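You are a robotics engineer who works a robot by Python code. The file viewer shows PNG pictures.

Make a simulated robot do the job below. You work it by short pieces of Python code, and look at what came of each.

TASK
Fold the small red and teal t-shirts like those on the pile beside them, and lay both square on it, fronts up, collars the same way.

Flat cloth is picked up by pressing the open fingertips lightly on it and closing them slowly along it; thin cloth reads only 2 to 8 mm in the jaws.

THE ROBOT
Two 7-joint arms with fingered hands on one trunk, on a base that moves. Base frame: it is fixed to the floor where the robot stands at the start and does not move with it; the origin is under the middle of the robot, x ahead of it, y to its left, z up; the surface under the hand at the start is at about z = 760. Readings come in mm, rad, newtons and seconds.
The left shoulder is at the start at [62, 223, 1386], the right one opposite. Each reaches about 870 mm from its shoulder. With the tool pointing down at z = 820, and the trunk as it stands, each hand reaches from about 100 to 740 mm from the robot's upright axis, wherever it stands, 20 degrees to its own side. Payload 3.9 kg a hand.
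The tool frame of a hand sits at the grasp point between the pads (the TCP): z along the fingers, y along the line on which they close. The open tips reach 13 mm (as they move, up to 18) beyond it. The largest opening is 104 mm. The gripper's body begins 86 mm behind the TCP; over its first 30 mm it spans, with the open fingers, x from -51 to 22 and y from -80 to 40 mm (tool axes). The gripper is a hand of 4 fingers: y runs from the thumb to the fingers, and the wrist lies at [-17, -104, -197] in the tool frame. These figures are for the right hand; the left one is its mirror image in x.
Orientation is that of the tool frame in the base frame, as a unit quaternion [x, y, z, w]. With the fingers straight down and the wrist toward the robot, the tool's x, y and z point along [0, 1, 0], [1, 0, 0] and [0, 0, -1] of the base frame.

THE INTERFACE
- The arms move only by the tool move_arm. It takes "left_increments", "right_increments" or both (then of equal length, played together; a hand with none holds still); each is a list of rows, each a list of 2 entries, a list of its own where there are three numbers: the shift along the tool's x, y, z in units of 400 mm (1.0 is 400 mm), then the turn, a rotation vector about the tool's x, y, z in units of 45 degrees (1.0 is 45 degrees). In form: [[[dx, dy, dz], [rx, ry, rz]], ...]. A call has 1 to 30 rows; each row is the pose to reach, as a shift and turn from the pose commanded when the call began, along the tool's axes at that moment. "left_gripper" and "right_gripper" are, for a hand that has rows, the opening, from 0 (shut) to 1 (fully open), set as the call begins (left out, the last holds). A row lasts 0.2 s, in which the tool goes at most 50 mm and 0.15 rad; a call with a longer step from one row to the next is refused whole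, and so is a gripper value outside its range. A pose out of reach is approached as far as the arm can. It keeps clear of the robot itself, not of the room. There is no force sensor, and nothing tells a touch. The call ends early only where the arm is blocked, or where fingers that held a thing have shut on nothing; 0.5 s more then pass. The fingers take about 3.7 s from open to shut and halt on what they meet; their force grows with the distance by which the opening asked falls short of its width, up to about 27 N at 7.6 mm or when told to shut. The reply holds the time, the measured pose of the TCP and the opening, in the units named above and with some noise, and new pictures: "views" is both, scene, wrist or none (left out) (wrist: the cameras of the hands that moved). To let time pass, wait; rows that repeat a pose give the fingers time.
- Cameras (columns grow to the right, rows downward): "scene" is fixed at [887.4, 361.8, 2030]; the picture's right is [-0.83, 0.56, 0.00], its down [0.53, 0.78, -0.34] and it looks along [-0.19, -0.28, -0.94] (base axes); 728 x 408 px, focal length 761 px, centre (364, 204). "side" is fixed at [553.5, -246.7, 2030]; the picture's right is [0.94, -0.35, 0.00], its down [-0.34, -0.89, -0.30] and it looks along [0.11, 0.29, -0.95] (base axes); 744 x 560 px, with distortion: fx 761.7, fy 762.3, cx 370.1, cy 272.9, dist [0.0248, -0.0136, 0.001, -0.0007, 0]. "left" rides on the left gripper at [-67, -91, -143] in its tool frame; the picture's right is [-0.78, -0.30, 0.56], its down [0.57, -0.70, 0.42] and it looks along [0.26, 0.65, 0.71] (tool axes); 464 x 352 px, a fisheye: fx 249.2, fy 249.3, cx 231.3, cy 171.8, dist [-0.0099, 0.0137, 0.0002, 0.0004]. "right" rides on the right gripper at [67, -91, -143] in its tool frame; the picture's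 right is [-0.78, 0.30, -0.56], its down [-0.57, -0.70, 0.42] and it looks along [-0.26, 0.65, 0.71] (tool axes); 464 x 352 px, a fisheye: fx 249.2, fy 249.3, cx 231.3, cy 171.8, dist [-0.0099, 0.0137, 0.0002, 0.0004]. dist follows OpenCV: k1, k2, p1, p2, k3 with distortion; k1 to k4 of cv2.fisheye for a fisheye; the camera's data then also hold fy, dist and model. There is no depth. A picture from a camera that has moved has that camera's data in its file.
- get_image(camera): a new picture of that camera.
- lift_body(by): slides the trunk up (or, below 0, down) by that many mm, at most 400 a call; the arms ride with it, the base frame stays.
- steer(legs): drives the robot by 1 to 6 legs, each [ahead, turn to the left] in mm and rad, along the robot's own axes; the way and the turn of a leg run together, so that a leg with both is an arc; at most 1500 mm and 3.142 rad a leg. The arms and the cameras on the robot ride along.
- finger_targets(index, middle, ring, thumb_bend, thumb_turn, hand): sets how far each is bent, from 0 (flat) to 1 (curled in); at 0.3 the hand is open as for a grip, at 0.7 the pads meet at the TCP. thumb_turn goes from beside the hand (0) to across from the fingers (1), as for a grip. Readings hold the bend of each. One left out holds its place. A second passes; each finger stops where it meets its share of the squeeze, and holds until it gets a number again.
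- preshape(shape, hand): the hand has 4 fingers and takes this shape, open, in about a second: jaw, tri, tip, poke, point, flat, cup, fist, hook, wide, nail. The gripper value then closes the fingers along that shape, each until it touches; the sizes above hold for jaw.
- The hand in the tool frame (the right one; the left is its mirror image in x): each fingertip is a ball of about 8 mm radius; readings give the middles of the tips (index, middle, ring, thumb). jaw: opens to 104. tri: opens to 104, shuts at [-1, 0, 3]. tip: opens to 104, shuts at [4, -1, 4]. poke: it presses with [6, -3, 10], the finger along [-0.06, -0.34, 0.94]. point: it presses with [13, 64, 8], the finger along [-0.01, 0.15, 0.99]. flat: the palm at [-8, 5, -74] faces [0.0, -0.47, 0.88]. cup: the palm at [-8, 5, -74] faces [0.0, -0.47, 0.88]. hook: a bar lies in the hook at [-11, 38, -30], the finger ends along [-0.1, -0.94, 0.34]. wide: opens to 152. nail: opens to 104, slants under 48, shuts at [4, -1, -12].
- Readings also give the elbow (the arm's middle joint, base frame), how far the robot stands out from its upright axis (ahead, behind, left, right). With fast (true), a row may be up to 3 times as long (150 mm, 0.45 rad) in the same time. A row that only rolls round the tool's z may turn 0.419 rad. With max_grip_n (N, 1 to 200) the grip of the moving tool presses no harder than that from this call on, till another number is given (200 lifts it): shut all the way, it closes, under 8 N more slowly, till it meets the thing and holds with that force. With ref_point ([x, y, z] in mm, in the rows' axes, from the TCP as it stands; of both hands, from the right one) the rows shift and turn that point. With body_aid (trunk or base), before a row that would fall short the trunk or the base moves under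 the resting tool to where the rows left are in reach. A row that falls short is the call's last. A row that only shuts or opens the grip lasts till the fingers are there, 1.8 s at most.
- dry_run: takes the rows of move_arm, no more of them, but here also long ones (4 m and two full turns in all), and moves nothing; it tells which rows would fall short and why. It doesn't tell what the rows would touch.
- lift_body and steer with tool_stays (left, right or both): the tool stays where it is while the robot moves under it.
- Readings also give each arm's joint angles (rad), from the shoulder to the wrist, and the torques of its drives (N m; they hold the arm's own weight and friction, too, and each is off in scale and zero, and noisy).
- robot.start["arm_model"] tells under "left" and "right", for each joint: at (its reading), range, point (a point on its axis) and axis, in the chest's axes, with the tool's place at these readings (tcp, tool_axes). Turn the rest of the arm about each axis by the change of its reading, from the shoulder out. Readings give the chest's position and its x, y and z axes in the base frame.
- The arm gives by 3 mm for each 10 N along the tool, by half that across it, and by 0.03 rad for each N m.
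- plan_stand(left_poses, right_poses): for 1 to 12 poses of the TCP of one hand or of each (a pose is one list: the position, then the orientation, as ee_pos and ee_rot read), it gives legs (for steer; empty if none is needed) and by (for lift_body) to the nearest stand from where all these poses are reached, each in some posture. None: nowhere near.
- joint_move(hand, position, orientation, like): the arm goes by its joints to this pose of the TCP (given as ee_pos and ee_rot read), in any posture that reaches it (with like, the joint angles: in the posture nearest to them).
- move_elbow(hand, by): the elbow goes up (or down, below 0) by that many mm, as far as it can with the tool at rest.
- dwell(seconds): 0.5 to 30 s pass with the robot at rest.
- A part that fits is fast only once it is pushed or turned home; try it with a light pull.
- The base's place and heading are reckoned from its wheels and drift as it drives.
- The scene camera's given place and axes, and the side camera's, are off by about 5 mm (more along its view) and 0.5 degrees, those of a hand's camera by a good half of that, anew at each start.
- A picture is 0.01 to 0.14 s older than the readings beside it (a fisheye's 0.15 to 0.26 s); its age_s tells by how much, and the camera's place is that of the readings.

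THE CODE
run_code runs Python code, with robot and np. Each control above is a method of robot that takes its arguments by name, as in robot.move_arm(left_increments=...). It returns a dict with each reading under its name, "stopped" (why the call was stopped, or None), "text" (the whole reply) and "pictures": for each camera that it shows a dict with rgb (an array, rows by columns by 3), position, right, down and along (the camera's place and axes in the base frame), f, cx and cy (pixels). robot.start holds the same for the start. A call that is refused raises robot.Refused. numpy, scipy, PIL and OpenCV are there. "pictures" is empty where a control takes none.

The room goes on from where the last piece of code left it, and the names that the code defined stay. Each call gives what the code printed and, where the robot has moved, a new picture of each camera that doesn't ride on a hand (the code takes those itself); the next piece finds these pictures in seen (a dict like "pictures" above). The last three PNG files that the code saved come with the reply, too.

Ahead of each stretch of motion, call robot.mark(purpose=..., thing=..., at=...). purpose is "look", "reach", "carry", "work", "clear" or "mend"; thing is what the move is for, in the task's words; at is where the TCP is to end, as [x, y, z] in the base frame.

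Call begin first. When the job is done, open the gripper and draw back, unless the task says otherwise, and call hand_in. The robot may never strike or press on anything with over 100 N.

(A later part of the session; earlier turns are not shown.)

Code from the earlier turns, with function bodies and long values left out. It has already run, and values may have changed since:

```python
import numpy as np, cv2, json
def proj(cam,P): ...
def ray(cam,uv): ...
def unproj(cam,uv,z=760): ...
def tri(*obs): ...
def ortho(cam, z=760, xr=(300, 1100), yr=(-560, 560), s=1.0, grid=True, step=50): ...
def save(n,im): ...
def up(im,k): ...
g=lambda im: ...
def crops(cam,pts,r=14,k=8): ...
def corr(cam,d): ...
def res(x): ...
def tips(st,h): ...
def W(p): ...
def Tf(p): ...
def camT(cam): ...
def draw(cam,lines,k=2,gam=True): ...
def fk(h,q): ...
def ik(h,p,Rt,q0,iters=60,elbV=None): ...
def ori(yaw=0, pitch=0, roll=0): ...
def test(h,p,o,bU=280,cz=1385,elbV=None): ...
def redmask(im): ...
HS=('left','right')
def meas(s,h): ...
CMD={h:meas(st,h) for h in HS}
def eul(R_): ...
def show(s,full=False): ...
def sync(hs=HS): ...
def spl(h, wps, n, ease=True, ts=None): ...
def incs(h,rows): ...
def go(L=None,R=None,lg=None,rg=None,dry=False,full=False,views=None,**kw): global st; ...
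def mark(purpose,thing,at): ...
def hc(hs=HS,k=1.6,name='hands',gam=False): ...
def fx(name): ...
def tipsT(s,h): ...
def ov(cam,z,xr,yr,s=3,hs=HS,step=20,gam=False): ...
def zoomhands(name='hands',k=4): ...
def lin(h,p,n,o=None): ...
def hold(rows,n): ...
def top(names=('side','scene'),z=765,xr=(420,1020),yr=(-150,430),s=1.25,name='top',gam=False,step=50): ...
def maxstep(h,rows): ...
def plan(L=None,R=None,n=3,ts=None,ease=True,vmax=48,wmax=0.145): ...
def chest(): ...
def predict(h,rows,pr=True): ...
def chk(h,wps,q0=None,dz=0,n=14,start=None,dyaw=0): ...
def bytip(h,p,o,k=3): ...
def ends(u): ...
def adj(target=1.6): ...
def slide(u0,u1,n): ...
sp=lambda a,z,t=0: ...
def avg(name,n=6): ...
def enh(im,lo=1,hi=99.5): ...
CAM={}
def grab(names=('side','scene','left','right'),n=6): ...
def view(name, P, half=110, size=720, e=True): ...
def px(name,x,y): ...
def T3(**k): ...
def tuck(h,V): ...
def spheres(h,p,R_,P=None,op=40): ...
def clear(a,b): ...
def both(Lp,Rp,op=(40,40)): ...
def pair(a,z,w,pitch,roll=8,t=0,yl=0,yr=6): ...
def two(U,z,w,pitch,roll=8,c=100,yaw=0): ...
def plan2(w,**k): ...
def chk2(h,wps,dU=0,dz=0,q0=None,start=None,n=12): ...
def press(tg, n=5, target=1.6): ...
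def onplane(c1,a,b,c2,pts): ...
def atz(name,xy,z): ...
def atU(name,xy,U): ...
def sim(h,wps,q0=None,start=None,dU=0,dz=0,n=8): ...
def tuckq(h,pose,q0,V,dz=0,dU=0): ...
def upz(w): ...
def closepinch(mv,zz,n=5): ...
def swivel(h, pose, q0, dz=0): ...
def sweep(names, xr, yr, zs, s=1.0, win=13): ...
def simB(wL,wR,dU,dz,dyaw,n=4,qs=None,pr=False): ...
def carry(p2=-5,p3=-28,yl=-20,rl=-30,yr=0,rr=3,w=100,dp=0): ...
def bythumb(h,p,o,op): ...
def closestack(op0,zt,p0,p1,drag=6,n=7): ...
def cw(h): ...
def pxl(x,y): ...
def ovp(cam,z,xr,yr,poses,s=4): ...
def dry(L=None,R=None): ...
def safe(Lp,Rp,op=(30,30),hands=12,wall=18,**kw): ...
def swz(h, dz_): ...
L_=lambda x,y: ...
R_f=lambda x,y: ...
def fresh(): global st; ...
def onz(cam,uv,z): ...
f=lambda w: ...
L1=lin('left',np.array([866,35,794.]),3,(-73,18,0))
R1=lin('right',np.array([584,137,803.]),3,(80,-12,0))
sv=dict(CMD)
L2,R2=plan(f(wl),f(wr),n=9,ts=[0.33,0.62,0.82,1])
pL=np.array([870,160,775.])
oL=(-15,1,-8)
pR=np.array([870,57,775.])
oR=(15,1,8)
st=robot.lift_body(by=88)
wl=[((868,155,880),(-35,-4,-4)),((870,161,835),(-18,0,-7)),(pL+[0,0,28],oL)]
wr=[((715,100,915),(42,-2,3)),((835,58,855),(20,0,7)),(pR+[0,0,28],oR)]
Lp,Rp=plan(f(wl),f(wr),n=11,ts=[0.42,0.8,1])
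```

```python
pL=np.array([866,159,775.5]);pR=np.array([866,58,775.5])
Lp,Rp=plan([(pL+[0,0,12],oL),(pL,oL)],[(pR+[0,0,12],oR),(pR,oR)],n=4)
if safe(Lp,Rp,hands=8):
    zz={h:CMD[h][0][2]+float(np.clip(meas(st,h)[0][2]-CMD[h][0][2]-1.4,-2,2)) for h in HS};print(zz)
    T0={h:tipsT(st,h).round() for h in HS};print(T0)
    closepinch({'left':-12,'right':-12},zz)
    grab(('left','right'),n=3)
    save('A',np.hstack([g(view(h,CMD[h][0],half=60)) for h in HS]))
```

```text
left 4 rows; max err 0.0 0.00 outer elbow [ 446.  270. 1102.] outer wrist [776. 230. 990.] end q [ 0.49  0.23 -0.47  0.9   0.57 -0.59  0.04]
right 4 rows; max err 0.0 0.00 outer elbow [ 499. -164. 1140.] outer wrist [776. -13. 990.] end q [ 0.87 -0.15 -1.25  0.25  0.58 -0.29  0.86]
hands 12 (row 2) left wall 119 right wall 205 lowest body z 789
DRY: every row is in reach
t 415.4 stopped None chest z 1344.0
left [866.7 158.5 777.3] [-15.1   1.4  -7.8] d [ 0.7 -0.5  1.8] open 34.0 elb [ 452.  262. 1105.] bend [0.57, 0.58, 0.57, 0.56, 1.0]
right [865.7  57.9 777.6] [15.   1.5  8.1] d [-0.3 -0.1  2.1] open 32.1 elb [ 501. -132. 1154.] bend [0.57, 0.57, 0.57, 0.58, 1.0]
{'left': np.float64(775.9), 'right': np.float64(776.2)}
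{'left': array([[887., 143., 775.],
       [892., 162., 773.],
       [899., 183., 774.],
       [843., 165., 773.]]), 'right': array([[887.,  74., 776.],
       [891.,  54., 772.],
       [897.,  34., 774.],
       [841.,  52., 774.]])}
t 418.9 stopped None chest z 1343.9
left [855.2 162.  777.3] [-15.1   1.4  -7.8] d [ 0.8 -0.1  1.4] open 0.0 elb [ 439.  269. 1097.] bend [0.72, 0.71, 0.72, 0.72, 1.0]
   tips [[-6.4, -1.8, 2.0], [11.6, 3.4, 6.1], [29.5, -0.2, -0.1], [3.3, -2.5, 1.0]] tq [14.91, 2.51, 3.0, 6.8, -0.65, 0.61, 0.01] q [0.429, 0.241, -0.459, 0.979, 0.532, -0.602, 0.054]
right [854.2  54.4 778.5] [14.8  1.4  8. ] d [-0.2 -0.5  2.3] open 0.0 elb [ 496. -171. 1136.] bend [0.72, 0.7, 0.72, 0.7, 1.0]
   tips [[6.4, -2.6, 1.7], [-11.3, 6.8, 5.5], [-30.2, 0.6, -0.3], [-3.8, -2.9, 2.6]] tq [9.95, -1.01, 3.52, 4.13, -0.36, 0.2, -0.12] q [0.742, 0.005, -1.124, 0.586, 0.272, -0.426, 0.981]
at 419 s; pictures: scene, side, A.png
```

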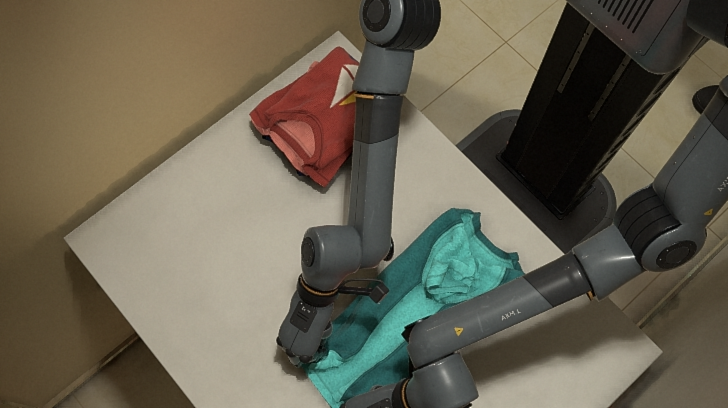

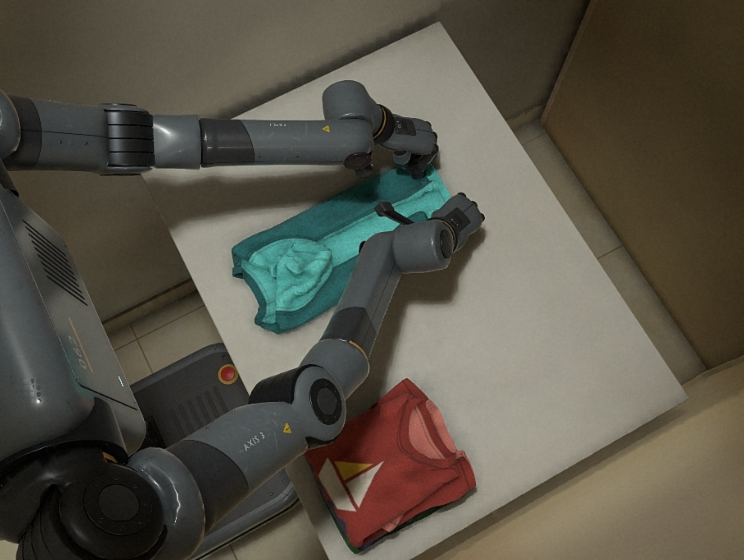

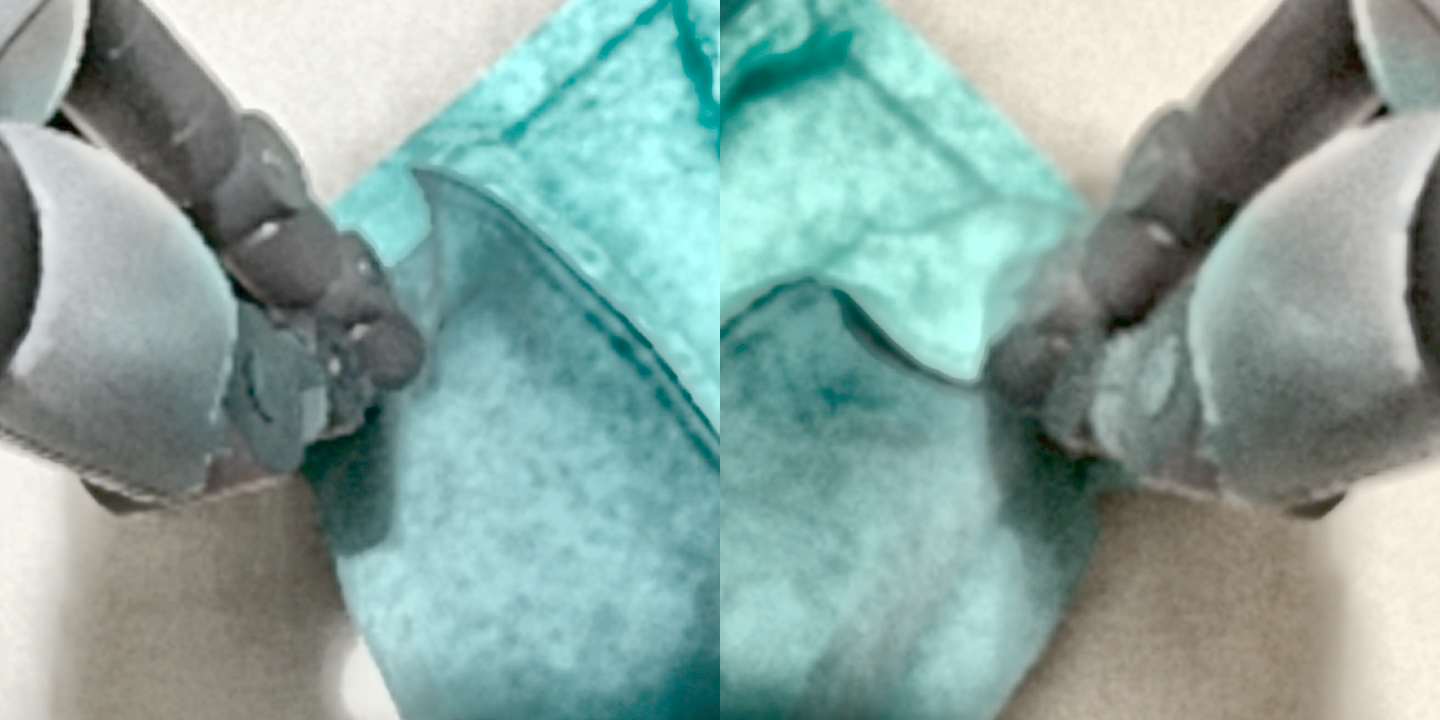

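```python
mark('work','teal t-shirt, fold the hem up to the collar',[551,154,815])
Lp,Rp=plan([(np.array([850,162,805.]),(-15,2,-8)),(np.array([805,162,858.]),(-14,5,-8))],[(np.array([850,53,805.]),(15,2,8)),(np.array([805,50,858.]),(14,5,8))],n=6)
if safe(Lp,Rp,op=(2,2),hands=8,full=True):
    grab(n=3)
    save('A',np.hstack([g(up(CAM[h]['rgb'],1.7)) for h in HS]))
    save('B',np.hstack([g(view(c,(800,105,820),half=130)) for c in('side','scene')]))
```

```text
left 6 rows; max err 0.0 0.00 outer elbow [ 357.  303. 1073.] outer wrist [ 724.  234. 1027.] end q [ 0.15  0.33 -0.4   1.55  0.36 -0.81  0.2 ]
right 6 rows; max err 0.0 0.00 outer elbow [ 460. -267. 1107.] outer wrist [ 698.  -22. 1040.] end q [ 0.53  0.3  -1.06  1.32  0.05 -0.78  1.09]
hands 19 (row 0) left wall 86 right wall 102 lowest body z 797
DRY: every row is in reach
t 420.6 stopped None chest z 1343.3
left [805. 162. 859.] [-14.4   5.   -7.9] d [0. 0. 1.] open 0.0 elb [ 357.  303. 1073.] bend [0.71, 0.7, 0.71, 0.72, 1.0]
   tips [[-6.5, 3.1, 4.2], [11.0, 6.8, 4.9], [30.4, 4.8, 0.4], [3.7, -3.1, 0.6]] tq [11.98, 1.66, 3.55, 7.68, -0.75, 0.76, -0.02] q [0.147, 0.328, -0.405, 1.56, 0.361, -0.819, 0.197]
right [804.1  49.  859.3] [13.7  5.1  8. ] d [-0.9 -1.   1.3] open 0.0 elb [ 463. -272. 1109.] bend [0.72, 0.7, 0.72, 0.7, 1.0]
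   tips [[6.4, -2.6, 1.7], [-11.3, 6.8, 5.5], [-30.2, 0.6, -0.3], [-3.8, -2.9, 2.6]] tq [10.02, -0.47, 8.21, 6.72, -1.26, 0.67, -0.08] q [0.539, 0.318, -1.08, 1.34, 0.047, -0.787, 1.126]
at 421 s; pictures: scene, side, A.png, B.png
```

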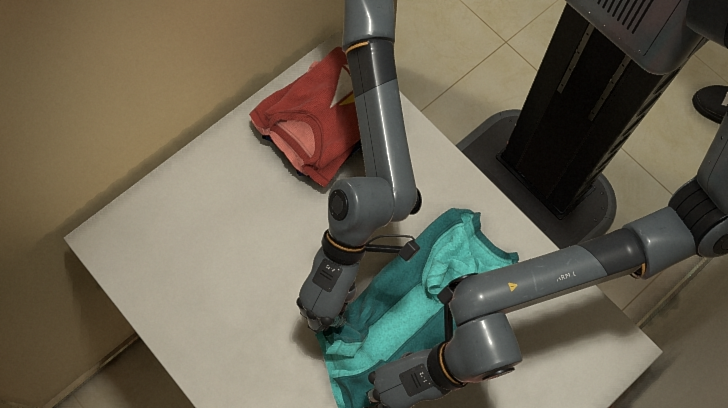

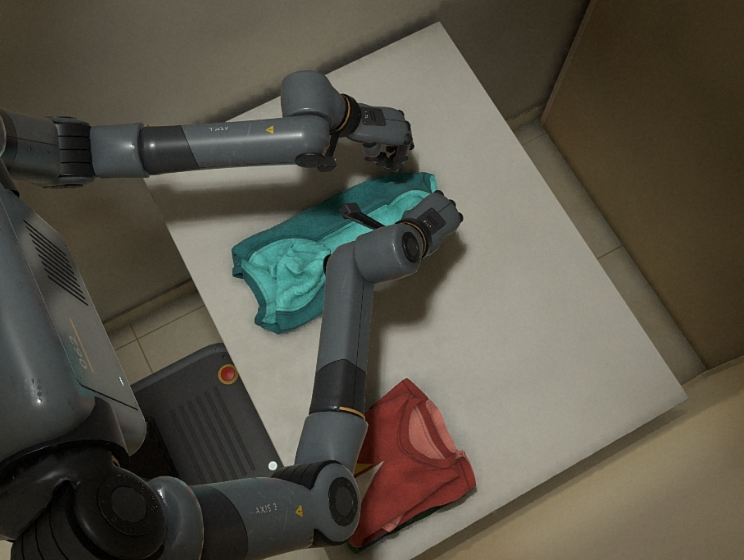

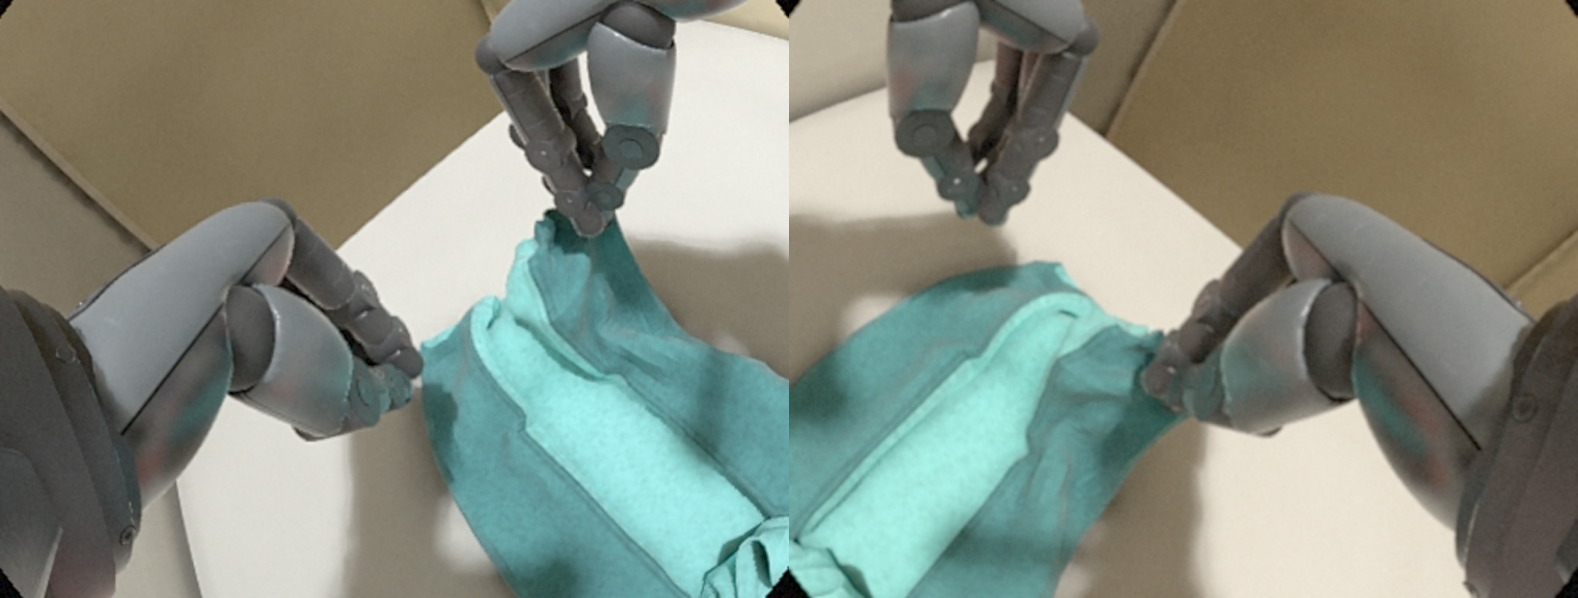

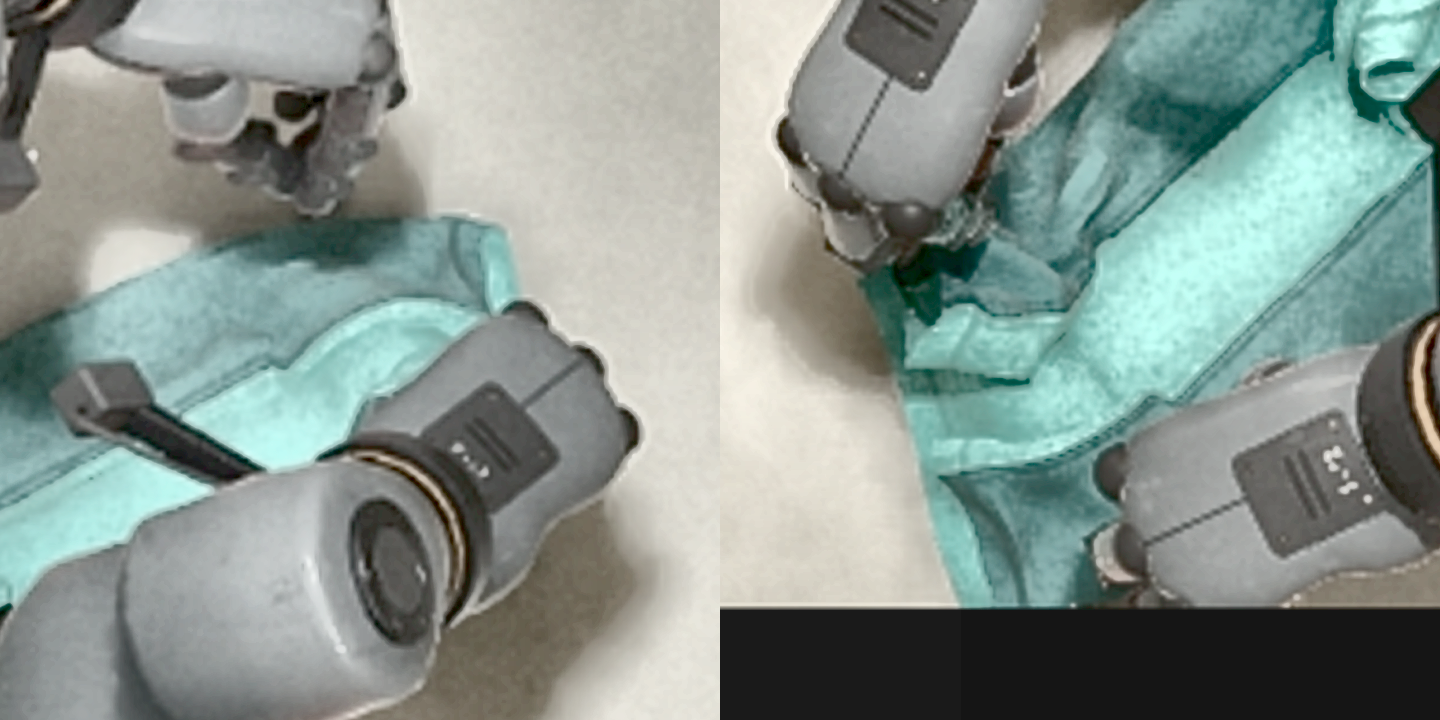

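```python
grab(n=5)
P=(850,120,800)
save('A',np.vstack([np.hstack([g(view(c,P,half=80,size=600)) for c in('left','right')]),np.hstack([g(view(c,P,half=80,size=600)) for c in('side','scene')])]))
```

```text
at 421 s; pictures: A.png
```

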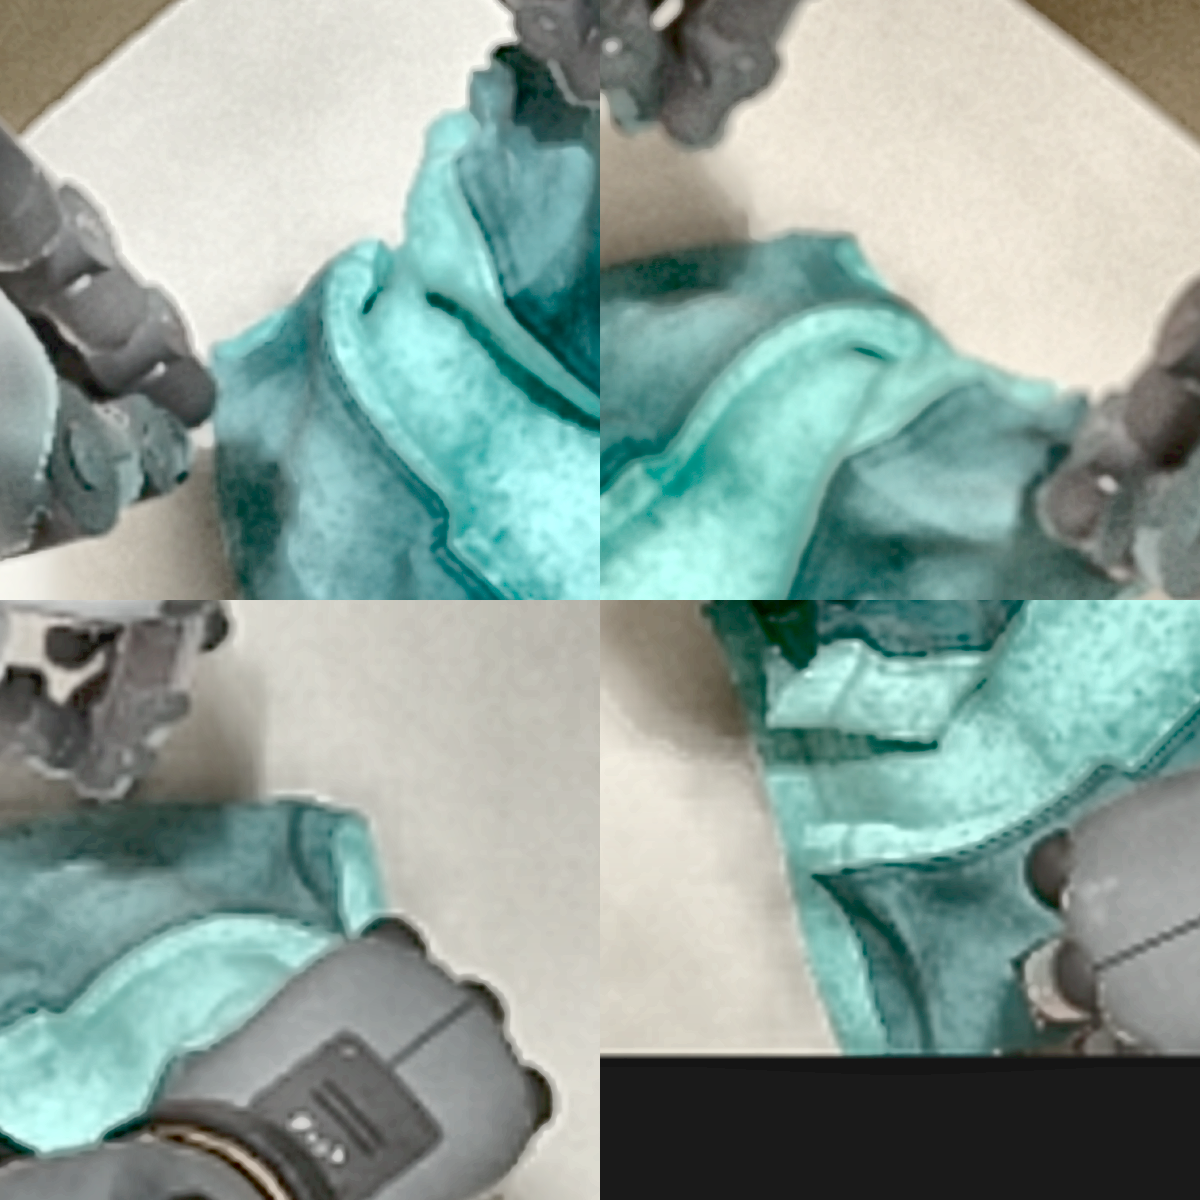

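```python
print('corner',T3(left=(213,350),right=(850,235),side=(362,815)))
print('corner r+s',T3(right=(850,235),side=(362,815)),T3(left=(213,350),side=(362,815)))
print('seam end',T3(left=(385,243),right=(925,335),scene=(808,828)))
print('seam end2',T3(left=(335,268),right=(890,297),scene=(815,875)))
print('kink',T3(left=(445,530),right=(665,455),side=(55,1012),scene=(1125,768)))
print('rflap',T3(left=(430,125),right=(1050,385),scene=(770,725)))
```

```text
corner (array([884.891, 149.646, 765.334]), array([2.9, 6.3, 3.7]))
corner r+s (array([890.064, 154.732, 755.394]), array([4.4, 4.4])) (array([887.219, 146.997, 762.918]), array([0.3, 0.3]))
seam end (array([850.583,  97.071, 797.681]), array([ 5.6, 12. ,  8.8]))
seam end2 (array([855.881, 110.028, 796.133]), array([ 4.2, 14.1, 11.7]))
kink (array([781.34 , 132.152, 779.972]), array([0.7, 2.8, 2.2, 0.7]))
rflap (array([845.91 ,  69.615, 821.858]), array([2.4, 5.5, 3.4]))
at 421 s; pictures: none, as the robot has not moved
```

```python
mark('mend','teal t-shirt, grip the left hem corner again',[866,160,774])
oL=(-19,0,-4)
Lp,Rp=plan([(np.array([845,164,835.]),(-17,2,-6)),(np.array([866,162,800.]),oL)],[(np.array([842,54,820.]),(15,3,11)),(np.array([855,54,785.]),(16,2,13))],n=7)
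if safe(Lp,Rp,op=(34,2),hands=8,lg=0.33):
    grab(n=4)
    save('A',np.hstack([g(enh(ov(CAM['left'],774,(810,930),(100,220),s=6,hs=['left']))),g(enh(ov(CAM['right'],774,(810,930),(80,200),s=6,hs=['left'])))]))
    save('B',np.hstack([g(ortho(CAM[c],z=775,xr=(440,940),yr=(-50,260),s=1.9)) for c in('side','scene')]))
```

```text
left 7 rows; max err 0.0 0.00 outer elbow [ 364.  302. 1074.] outer wrist [ 720.  234. 1037.] end q [ 0.46  0.26 -0.49  1.02  0.51 -0.69  0.04]
right 7 rows; max err 0.0 0.00 outer elbow [ 468. -267. 1111.] outer wrist [765. -35. 969.] end q [ 0.74  0.08 -1.16  0.68  0.41 -0.38  0.93]
hands 25 (row 0) left wall 87 right wall 102 lowest body z 796
DRY: every row is in reach
t 422.7 stopped None chest z 1343.3
left [865.9 161.7 801.9] [-19.3  -0.1  -4.1] d [-0.1 -0.3  1.9] open 34.4 elb [ 447.  274. 1104.] bend [0.57, 0.56, 0.57, 0.56, 1.0]
right [854.6  53.1 786.1] [15.8  2.2 13. ] d [-0.4 -0.9  1.1] open 0.0 elb [ 498. -194. 1133.] bend [0.72, 0.69, 0.72, 0.7, 1.0]
at 423 s; pictures: scene, side, A.png, B.png
```

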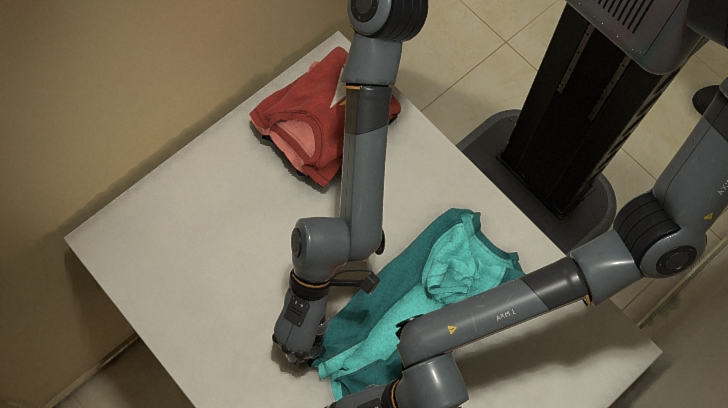

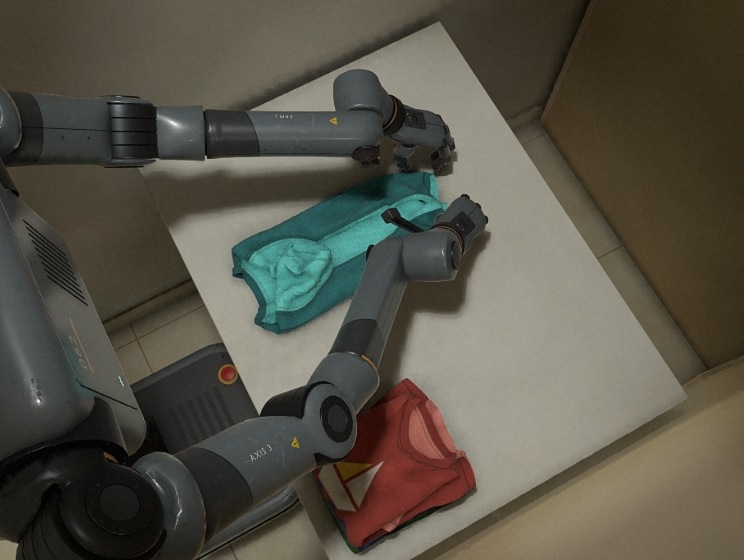

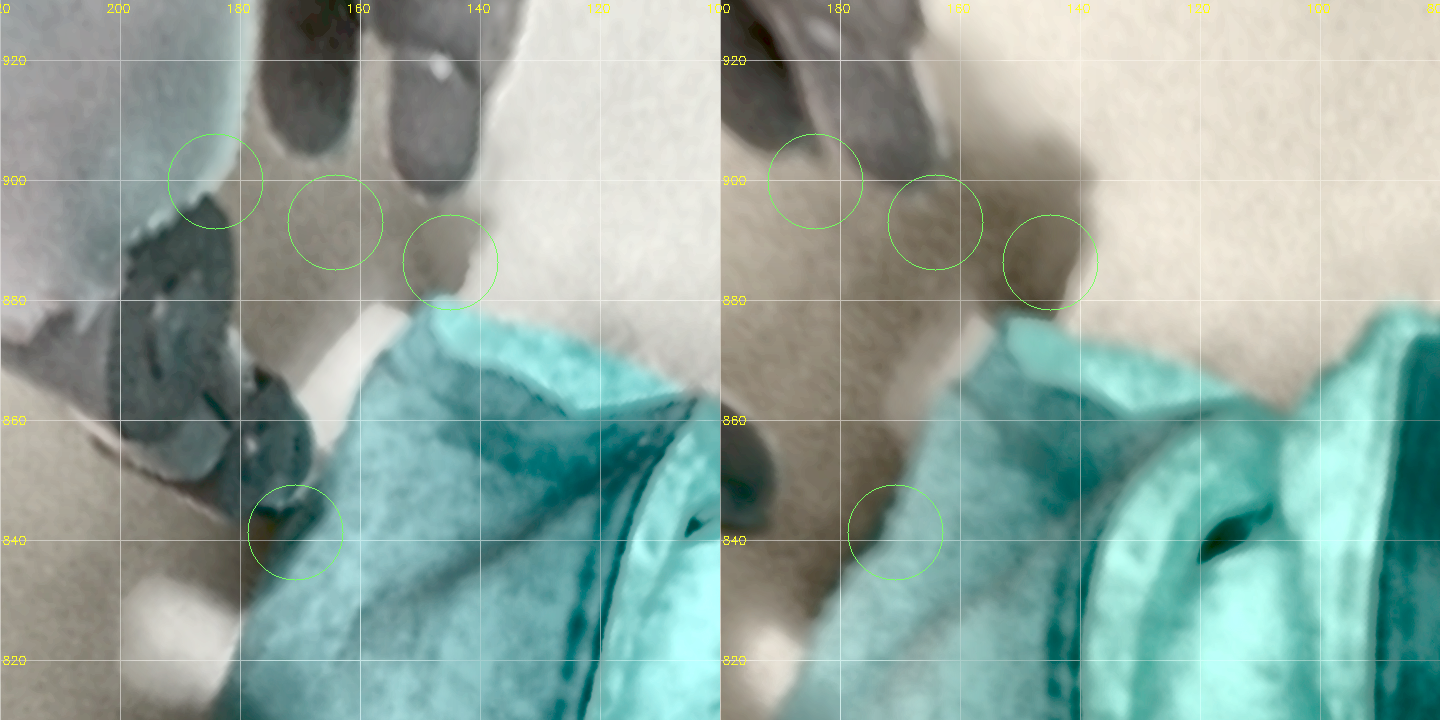

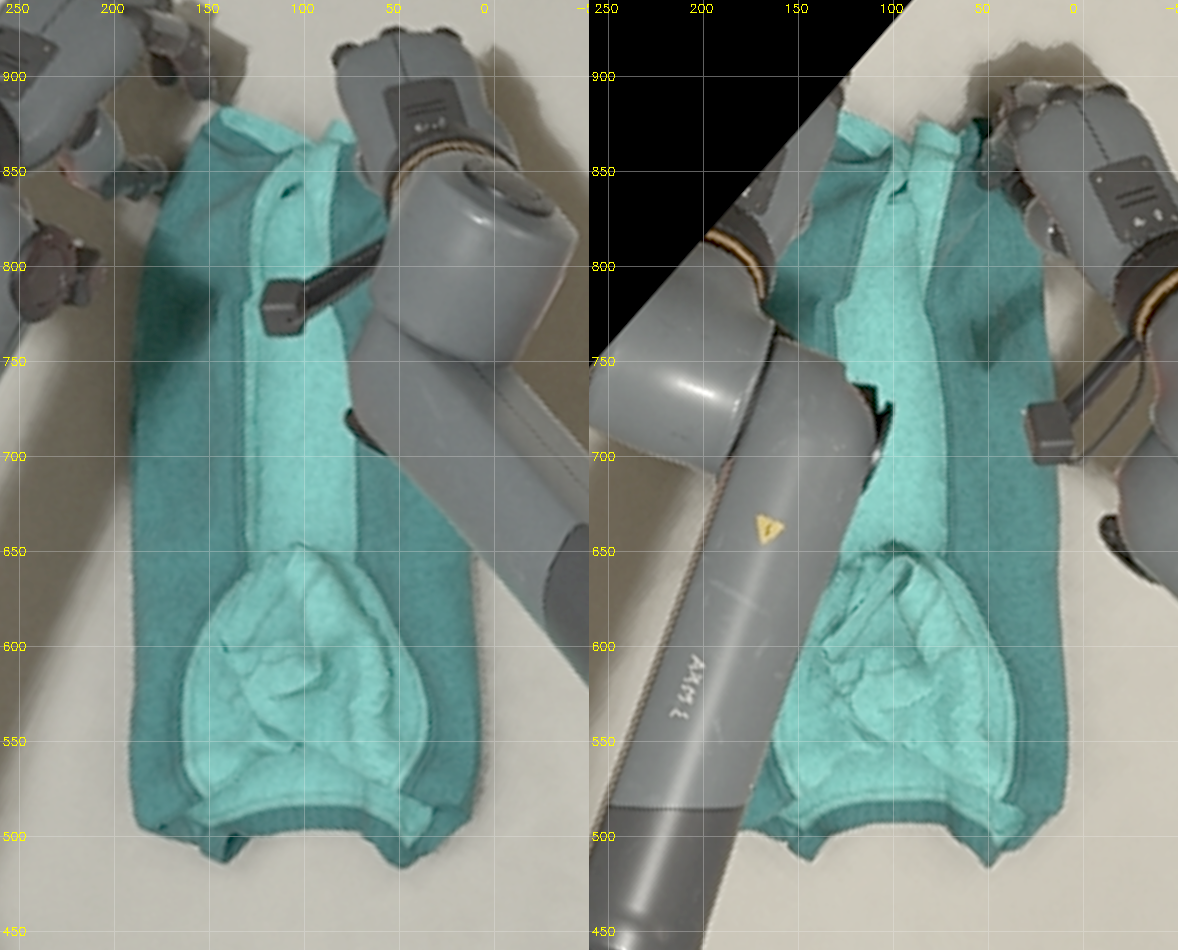

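```python
pL=np.array([851,147,773.5]);oL=(-23,0,-3)
Lp,_=plan([(pL+[2,1,16],oL),(pL,oL)],None,n=5)
if safe(Lp,None,op=(34,2),hands=8,full=True):
    dz_=meas(st,'left')[0][2]-CMD['left'][0][2]
    zz={'left':CMD['left'][0][2]+float(np.clip(dz_-3.0,-2,2))};print(zz,tipsT(st,'left').round())
    grab(('left',),n=2);a=g(view('left',CMD['left'][0],half=60))
    closepinch({'left':-10},zz)
    grab(('left','right'),n=3)
    save('A',np.hstack([a,g(view('left',CMD['left'][0],half=60)),g(view('right',CMD['left'][0],half=60))]))
```

```text
left 5 rows; max err 0.0 0.00 outer elbow [ 446.  274. 1102.] outer wrist [775. 222. 994.] end q [ 0.46  0.24 -0.53  0.97  0.54 -0.63 -0.04]
right 1 rows; max err 0.0 0.00 outer elbow [ 499. -191. 1134.] outer wrist [765. -35. 969.] end q [ 0.74  0.08 -1.14  0.68  0.41 -0.38  0.91]
hands 22 (row 2) left wall 115 right wall 178 lowest body z 790
DRY: every row is in reach
t 424.2 stopped None chest z 1343.3
left [851.3 146.6 775. ] [-23.2   0.2  -2.9] d [ 0.3 -0.4  1.5] open 34.4 elb [ 445.  267. 1100.] bend [0.57, 0.56, 0.57, 0.56, 1.0]
   tips [[-8.8, 24.8, 4.0], [11.5, 24.7, 3.3], [32.4, 24.5, 0.2], [0.6, -26.2, 2.9]] tq [14.4, 2.02, 3.35, 6.96, -0.82, 0.65, 0.03] q [0.454, 0.243, -0.529, 0.976, 0.536, -0.625, -0.04]
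right [854.3  53.  786.2] [15.6  2.1 13. ] d [-0.7 -1.   1.2] open 0.0 elb [ 498. -195. 1133.] bend [0.72, 0.69, 0.72, 0.7, 1.0]
   tips [[6.4, -2.6, 1.7], [-11.3, 6.8, 5.5], [-30.2, 0.6, -0.3], [-3.8, -2.9, 2.6]] tq [11.89, -1.33, 5.44, 4.77, -0.83, 0.87, -0.05] q [0.726, 0.086, -1.133, 0.698, 0.389, -0.391, 0.929]
{'left': np.float64(772.0)} [[871. 129. 772.]
 [879. 147. 771.]
 [887. 167. 773.]
 [827. 157. 772.]]
t 426.1 stopped None chest z 1343.3
left [842.2 150.6 773.8] [-23.2   0.2  -2.9] d [ 0.4 -0.3  1.8] open 0.0 elb [ 434.  272. 1095.] bend [0.7, 0.71, 0.72, 0.7, 1.0]
   tips [[-7.4, 1.6, 3.5], [11.2, 3.6, 3.4], [29.1, 0.8, 0.9], [2.1, -10.6, 3.3]] tq [13.89, 2.36, 3.4, 6.1, -0.73, 0.61, -0.04] q [0.415, 0.257, -0.524, 1.028, 0.522, -0.635, -0.033]
right [854.4  53.1 786.1] [15.6  2.1 13. ] d [-0.6 -0.9  1.1] open 0.0 elb [ 498. -195. 1133.] bend [0.72, 0.69, 0.72, 0.7, 1.0]
   tips [[6.4, -2.6, 1.7], [-11.3, 6.8, 5.5], [-30.2, 0.6, -0.3], [-3.8, -2.9, 2.6]] tq [11.61, -0.68, 5.28, 4.99, -0.91, 0.8, -0.04] q [0.726, 0.086, -1.133, 0.698, 0.391, -0.391, 0.929]
at 426 s; pictures: scene, side
```

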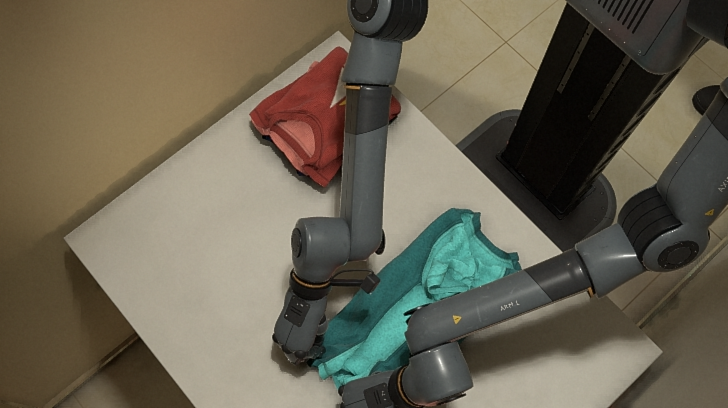

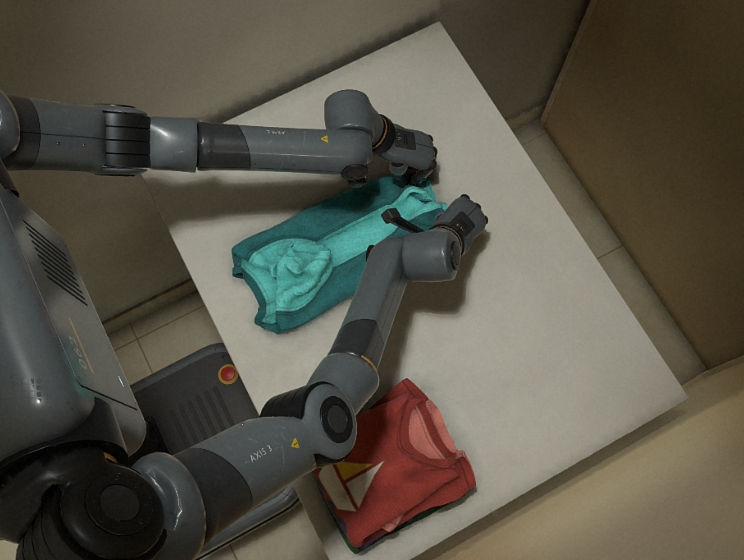

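```python
save('A',np.hstack([cv2.resize(a,(560,560)),g(view('left',CMD['left'][0],half=60,size=560)),g(view('right',CMD['left'][0],half=60,size=560))]))
```

```text
at 426 s; pictures: A.png
```

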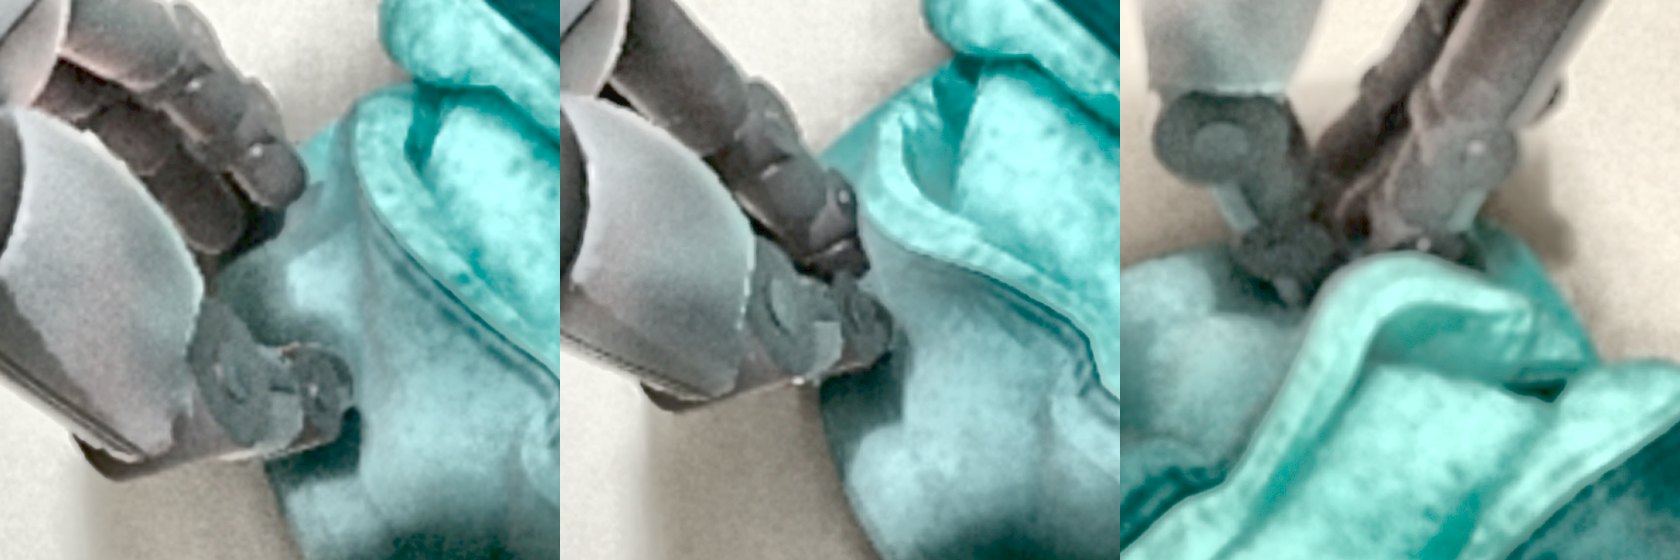

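```python
mark('work','teal t-shirt, fold the hem up to the collar',[551,158,815])
Lp,Rp=plan([(np.array([844,158,802.]),(-20,2,-5)),(np.array([805,164,858.]),(-15,5,-7))],[(np.array([849,51,808.]),(15,3,11)),(np.array([805,47,858.]),(14,5,8))],n=6)
if safe(Lp,Rp,op=(2,2),hands=8,full=True):
    grab(n=3)
    save('A',np.hstack([g(up(CAM[h]['rgb'],1.7)) for h in HS]))
    save('B',np.hstack([g(view(c,(780,105,820),half=130)) for c in('side','scene')]))
```

```text
left 6 rows; max err 0.0 0.00 outer elbow [ 358.  304. 1073.] outer wrist [ 707.  235. 1037.] end q [ 0.15  0.33 -0.41  1.56  0.36 -0.82  0.19]
right 6 rows; max err 0.0 0.00 outer elbow [ 462. -271. 1108.] outer wrist [762. -34. 976.] end q [ 0.53  0.31 -1.07  1.33  0.05 -0.78  1.1 ]
hands 29 (row 5) left wall 85 right wall 98 lowest body z 795
DRY: every row is in reach
t 427.8 stopped None chest z 1343.3
left [805.4 164.1 859.3] [-15.    5.2  -7. ] d [0.4 0.1 1.3] open 0.0 elb [ 357.  304. 1073.] bend [0.7, 0.71, 0.72, 0.7, 1.0]
   tips [[-7.4, 1.6, 3.5], [11.2, 3.6, 3.4], [29.1, 1.2, -0.9], [2.4, -10.6, 3.6]] tq [11.92, 2.49, 3.68, 7.58, -0.76, 0.8, -0.03] q [0.145, 0.33, -0.405, 1.562, 0.358, -0.815, 0.183]
right [804.2  46.7 859.5] [13.9  5.2  8. ] d [-0.8 -0.3  1.5] open 0.0 elb [ 463. -274. 1110.] bend [0.72, 0.69, 0.72, 0.7, 1.0]
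   tips [[6.4, -2.6, 1.7], [-11.3, 6.8, 5.5], [-30.2, 0.6, -0.3], [-3.8, -2.9, 2.6]] tq [10.28, -0.43, 8.13, 6.62, -1.17, 0.63, -0.07] q [0.539, 0.326, -1.082, 1.346, 0.052, -0.78, 1.122]
at 430 s; pictures: scene, side, A.png, B.png
```

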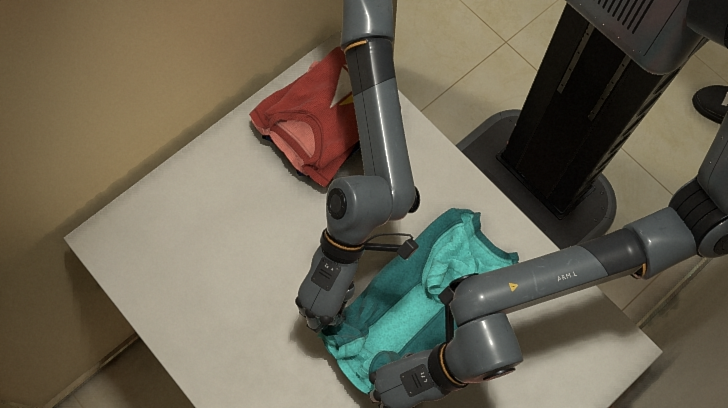

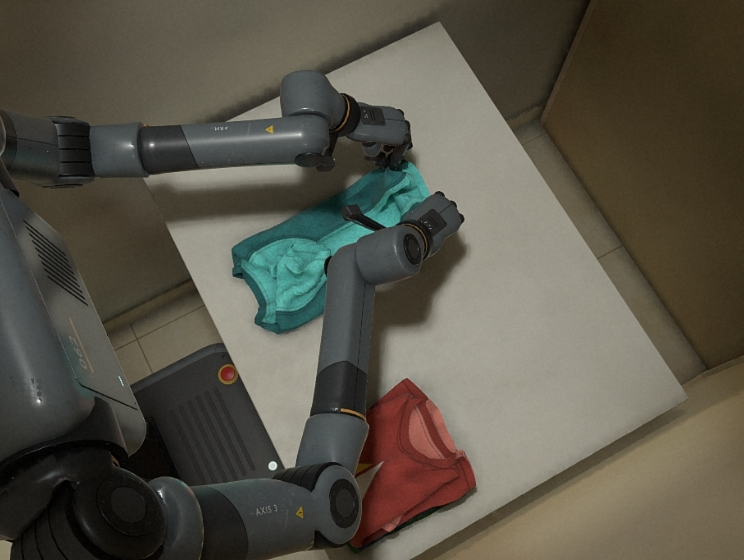

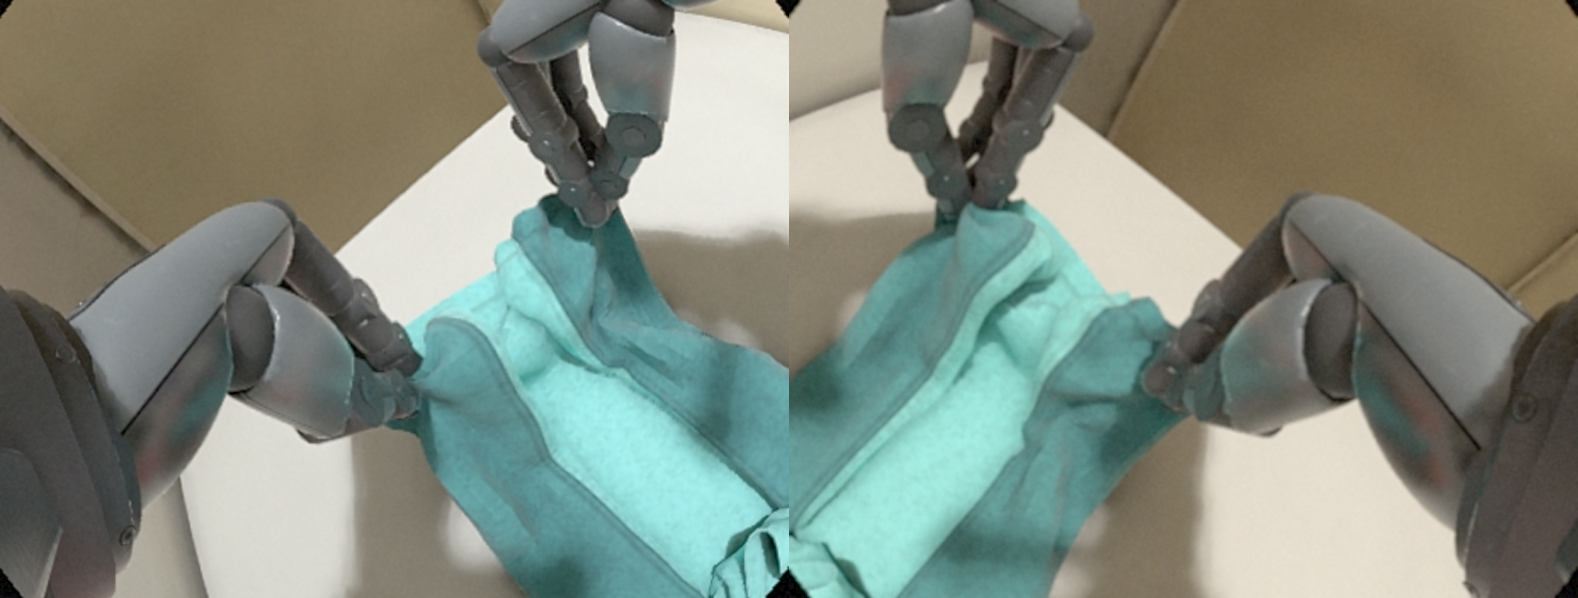

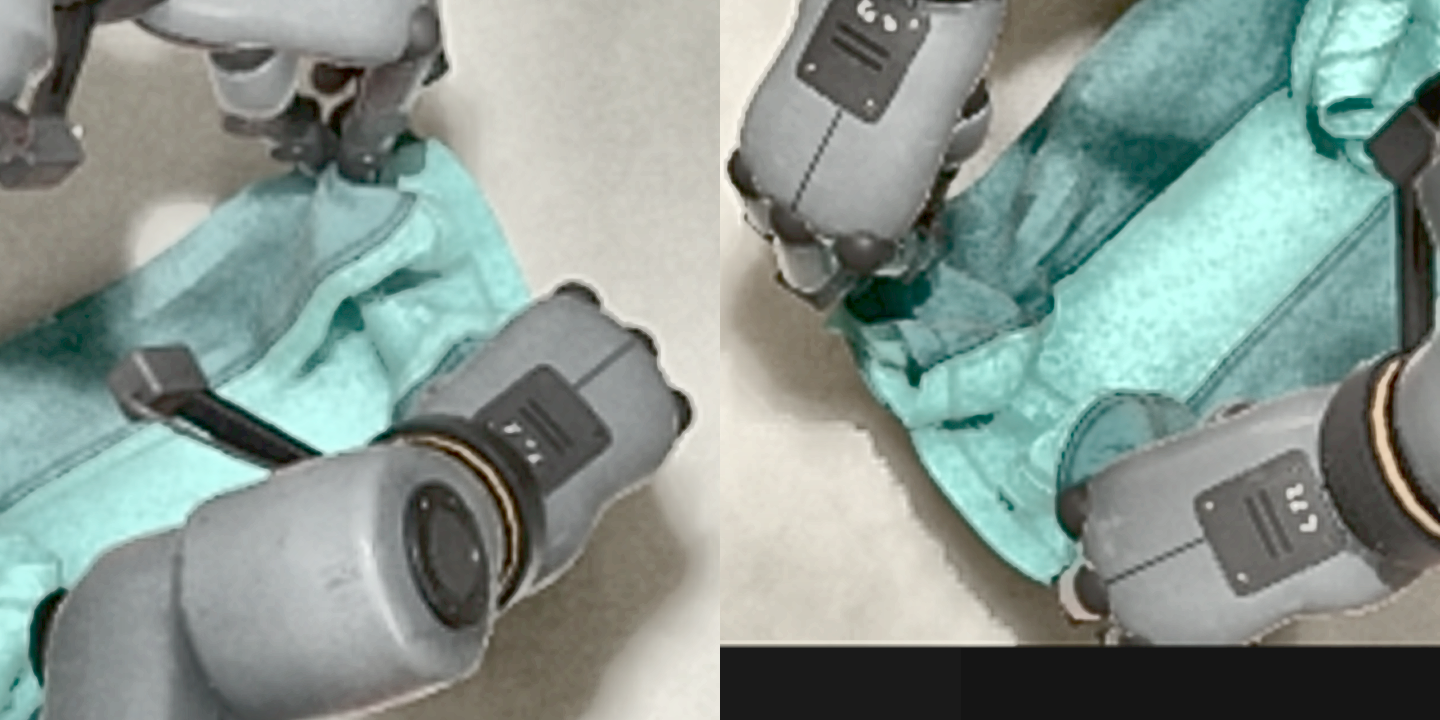

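```python
wl=[((755,172,900),(-11,10,-4)),((690,174,915),(-9,16,-3)),((620,174,885),(-8,22,-3)),((572,174,835),(-8,26,-3)),((556,174,812),(-8,27,-3))]
wr=[((755,32,900),(11,10,4)),((690,26,915),(9,16,3)),((620,26,885),(8,22,3)),((572,26,835),(8,26,3)),((556,26,812),(8,27,3))]
Lp,Rp=plan(f(wl),f(wr),n=12)
if safe(Lp,Rp,op=(2,2),hands=8):
    grab(n=3)
    save('A',np.hstack([g(up(CAM[h]['rgb'],1.7)) for h in HS]))
    save('B',np.hstack([g(ortho(CAM[c],z=780,xr=(440,780),yr=(-50,260),s=2.4)) for c in('side','scene')]))
```

```text
left 12 rows; max err 0.0 0.00 outer elbow [ 326.  305. 1067.] outer wrist [ 690.  234. 1047.] end q [-0.8   0.11 -0.38  1.83 -0.29  0.07  0.22]
right 12 rows; max err 0.0 0.00 outer elbow [ 306. -338. 1076.] outer wrist [380. -26. 939.] end q [-0.02  0.47 -1.37  1.55 -1.22 -1.03  1.95]
hands 21 (row 6) left wall 84 right wall 31 lowest body z 816
DRY: every row is in reach
t 432.5 stopped None chest z 1343.7
left [555.7 174.  812.2] [-8.  26.9 -3.2] d [-0.3 -0.   0.2] open 0.0 elb [  88.  221. 1125.] bend [0.7, 0.71, 0.72, 0.7, 1.0]
right [554.6  25.9 812.1] [ 7.7 26.9  3. ] d [-1.4 -0.1  0.1] open 0.0 elb [ 297. -330. 1073.] bend [0.72, 0.69, 0.72, 0.7, 1.0]
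at 433 s; pictures: scene, side, A.png, B.png
```

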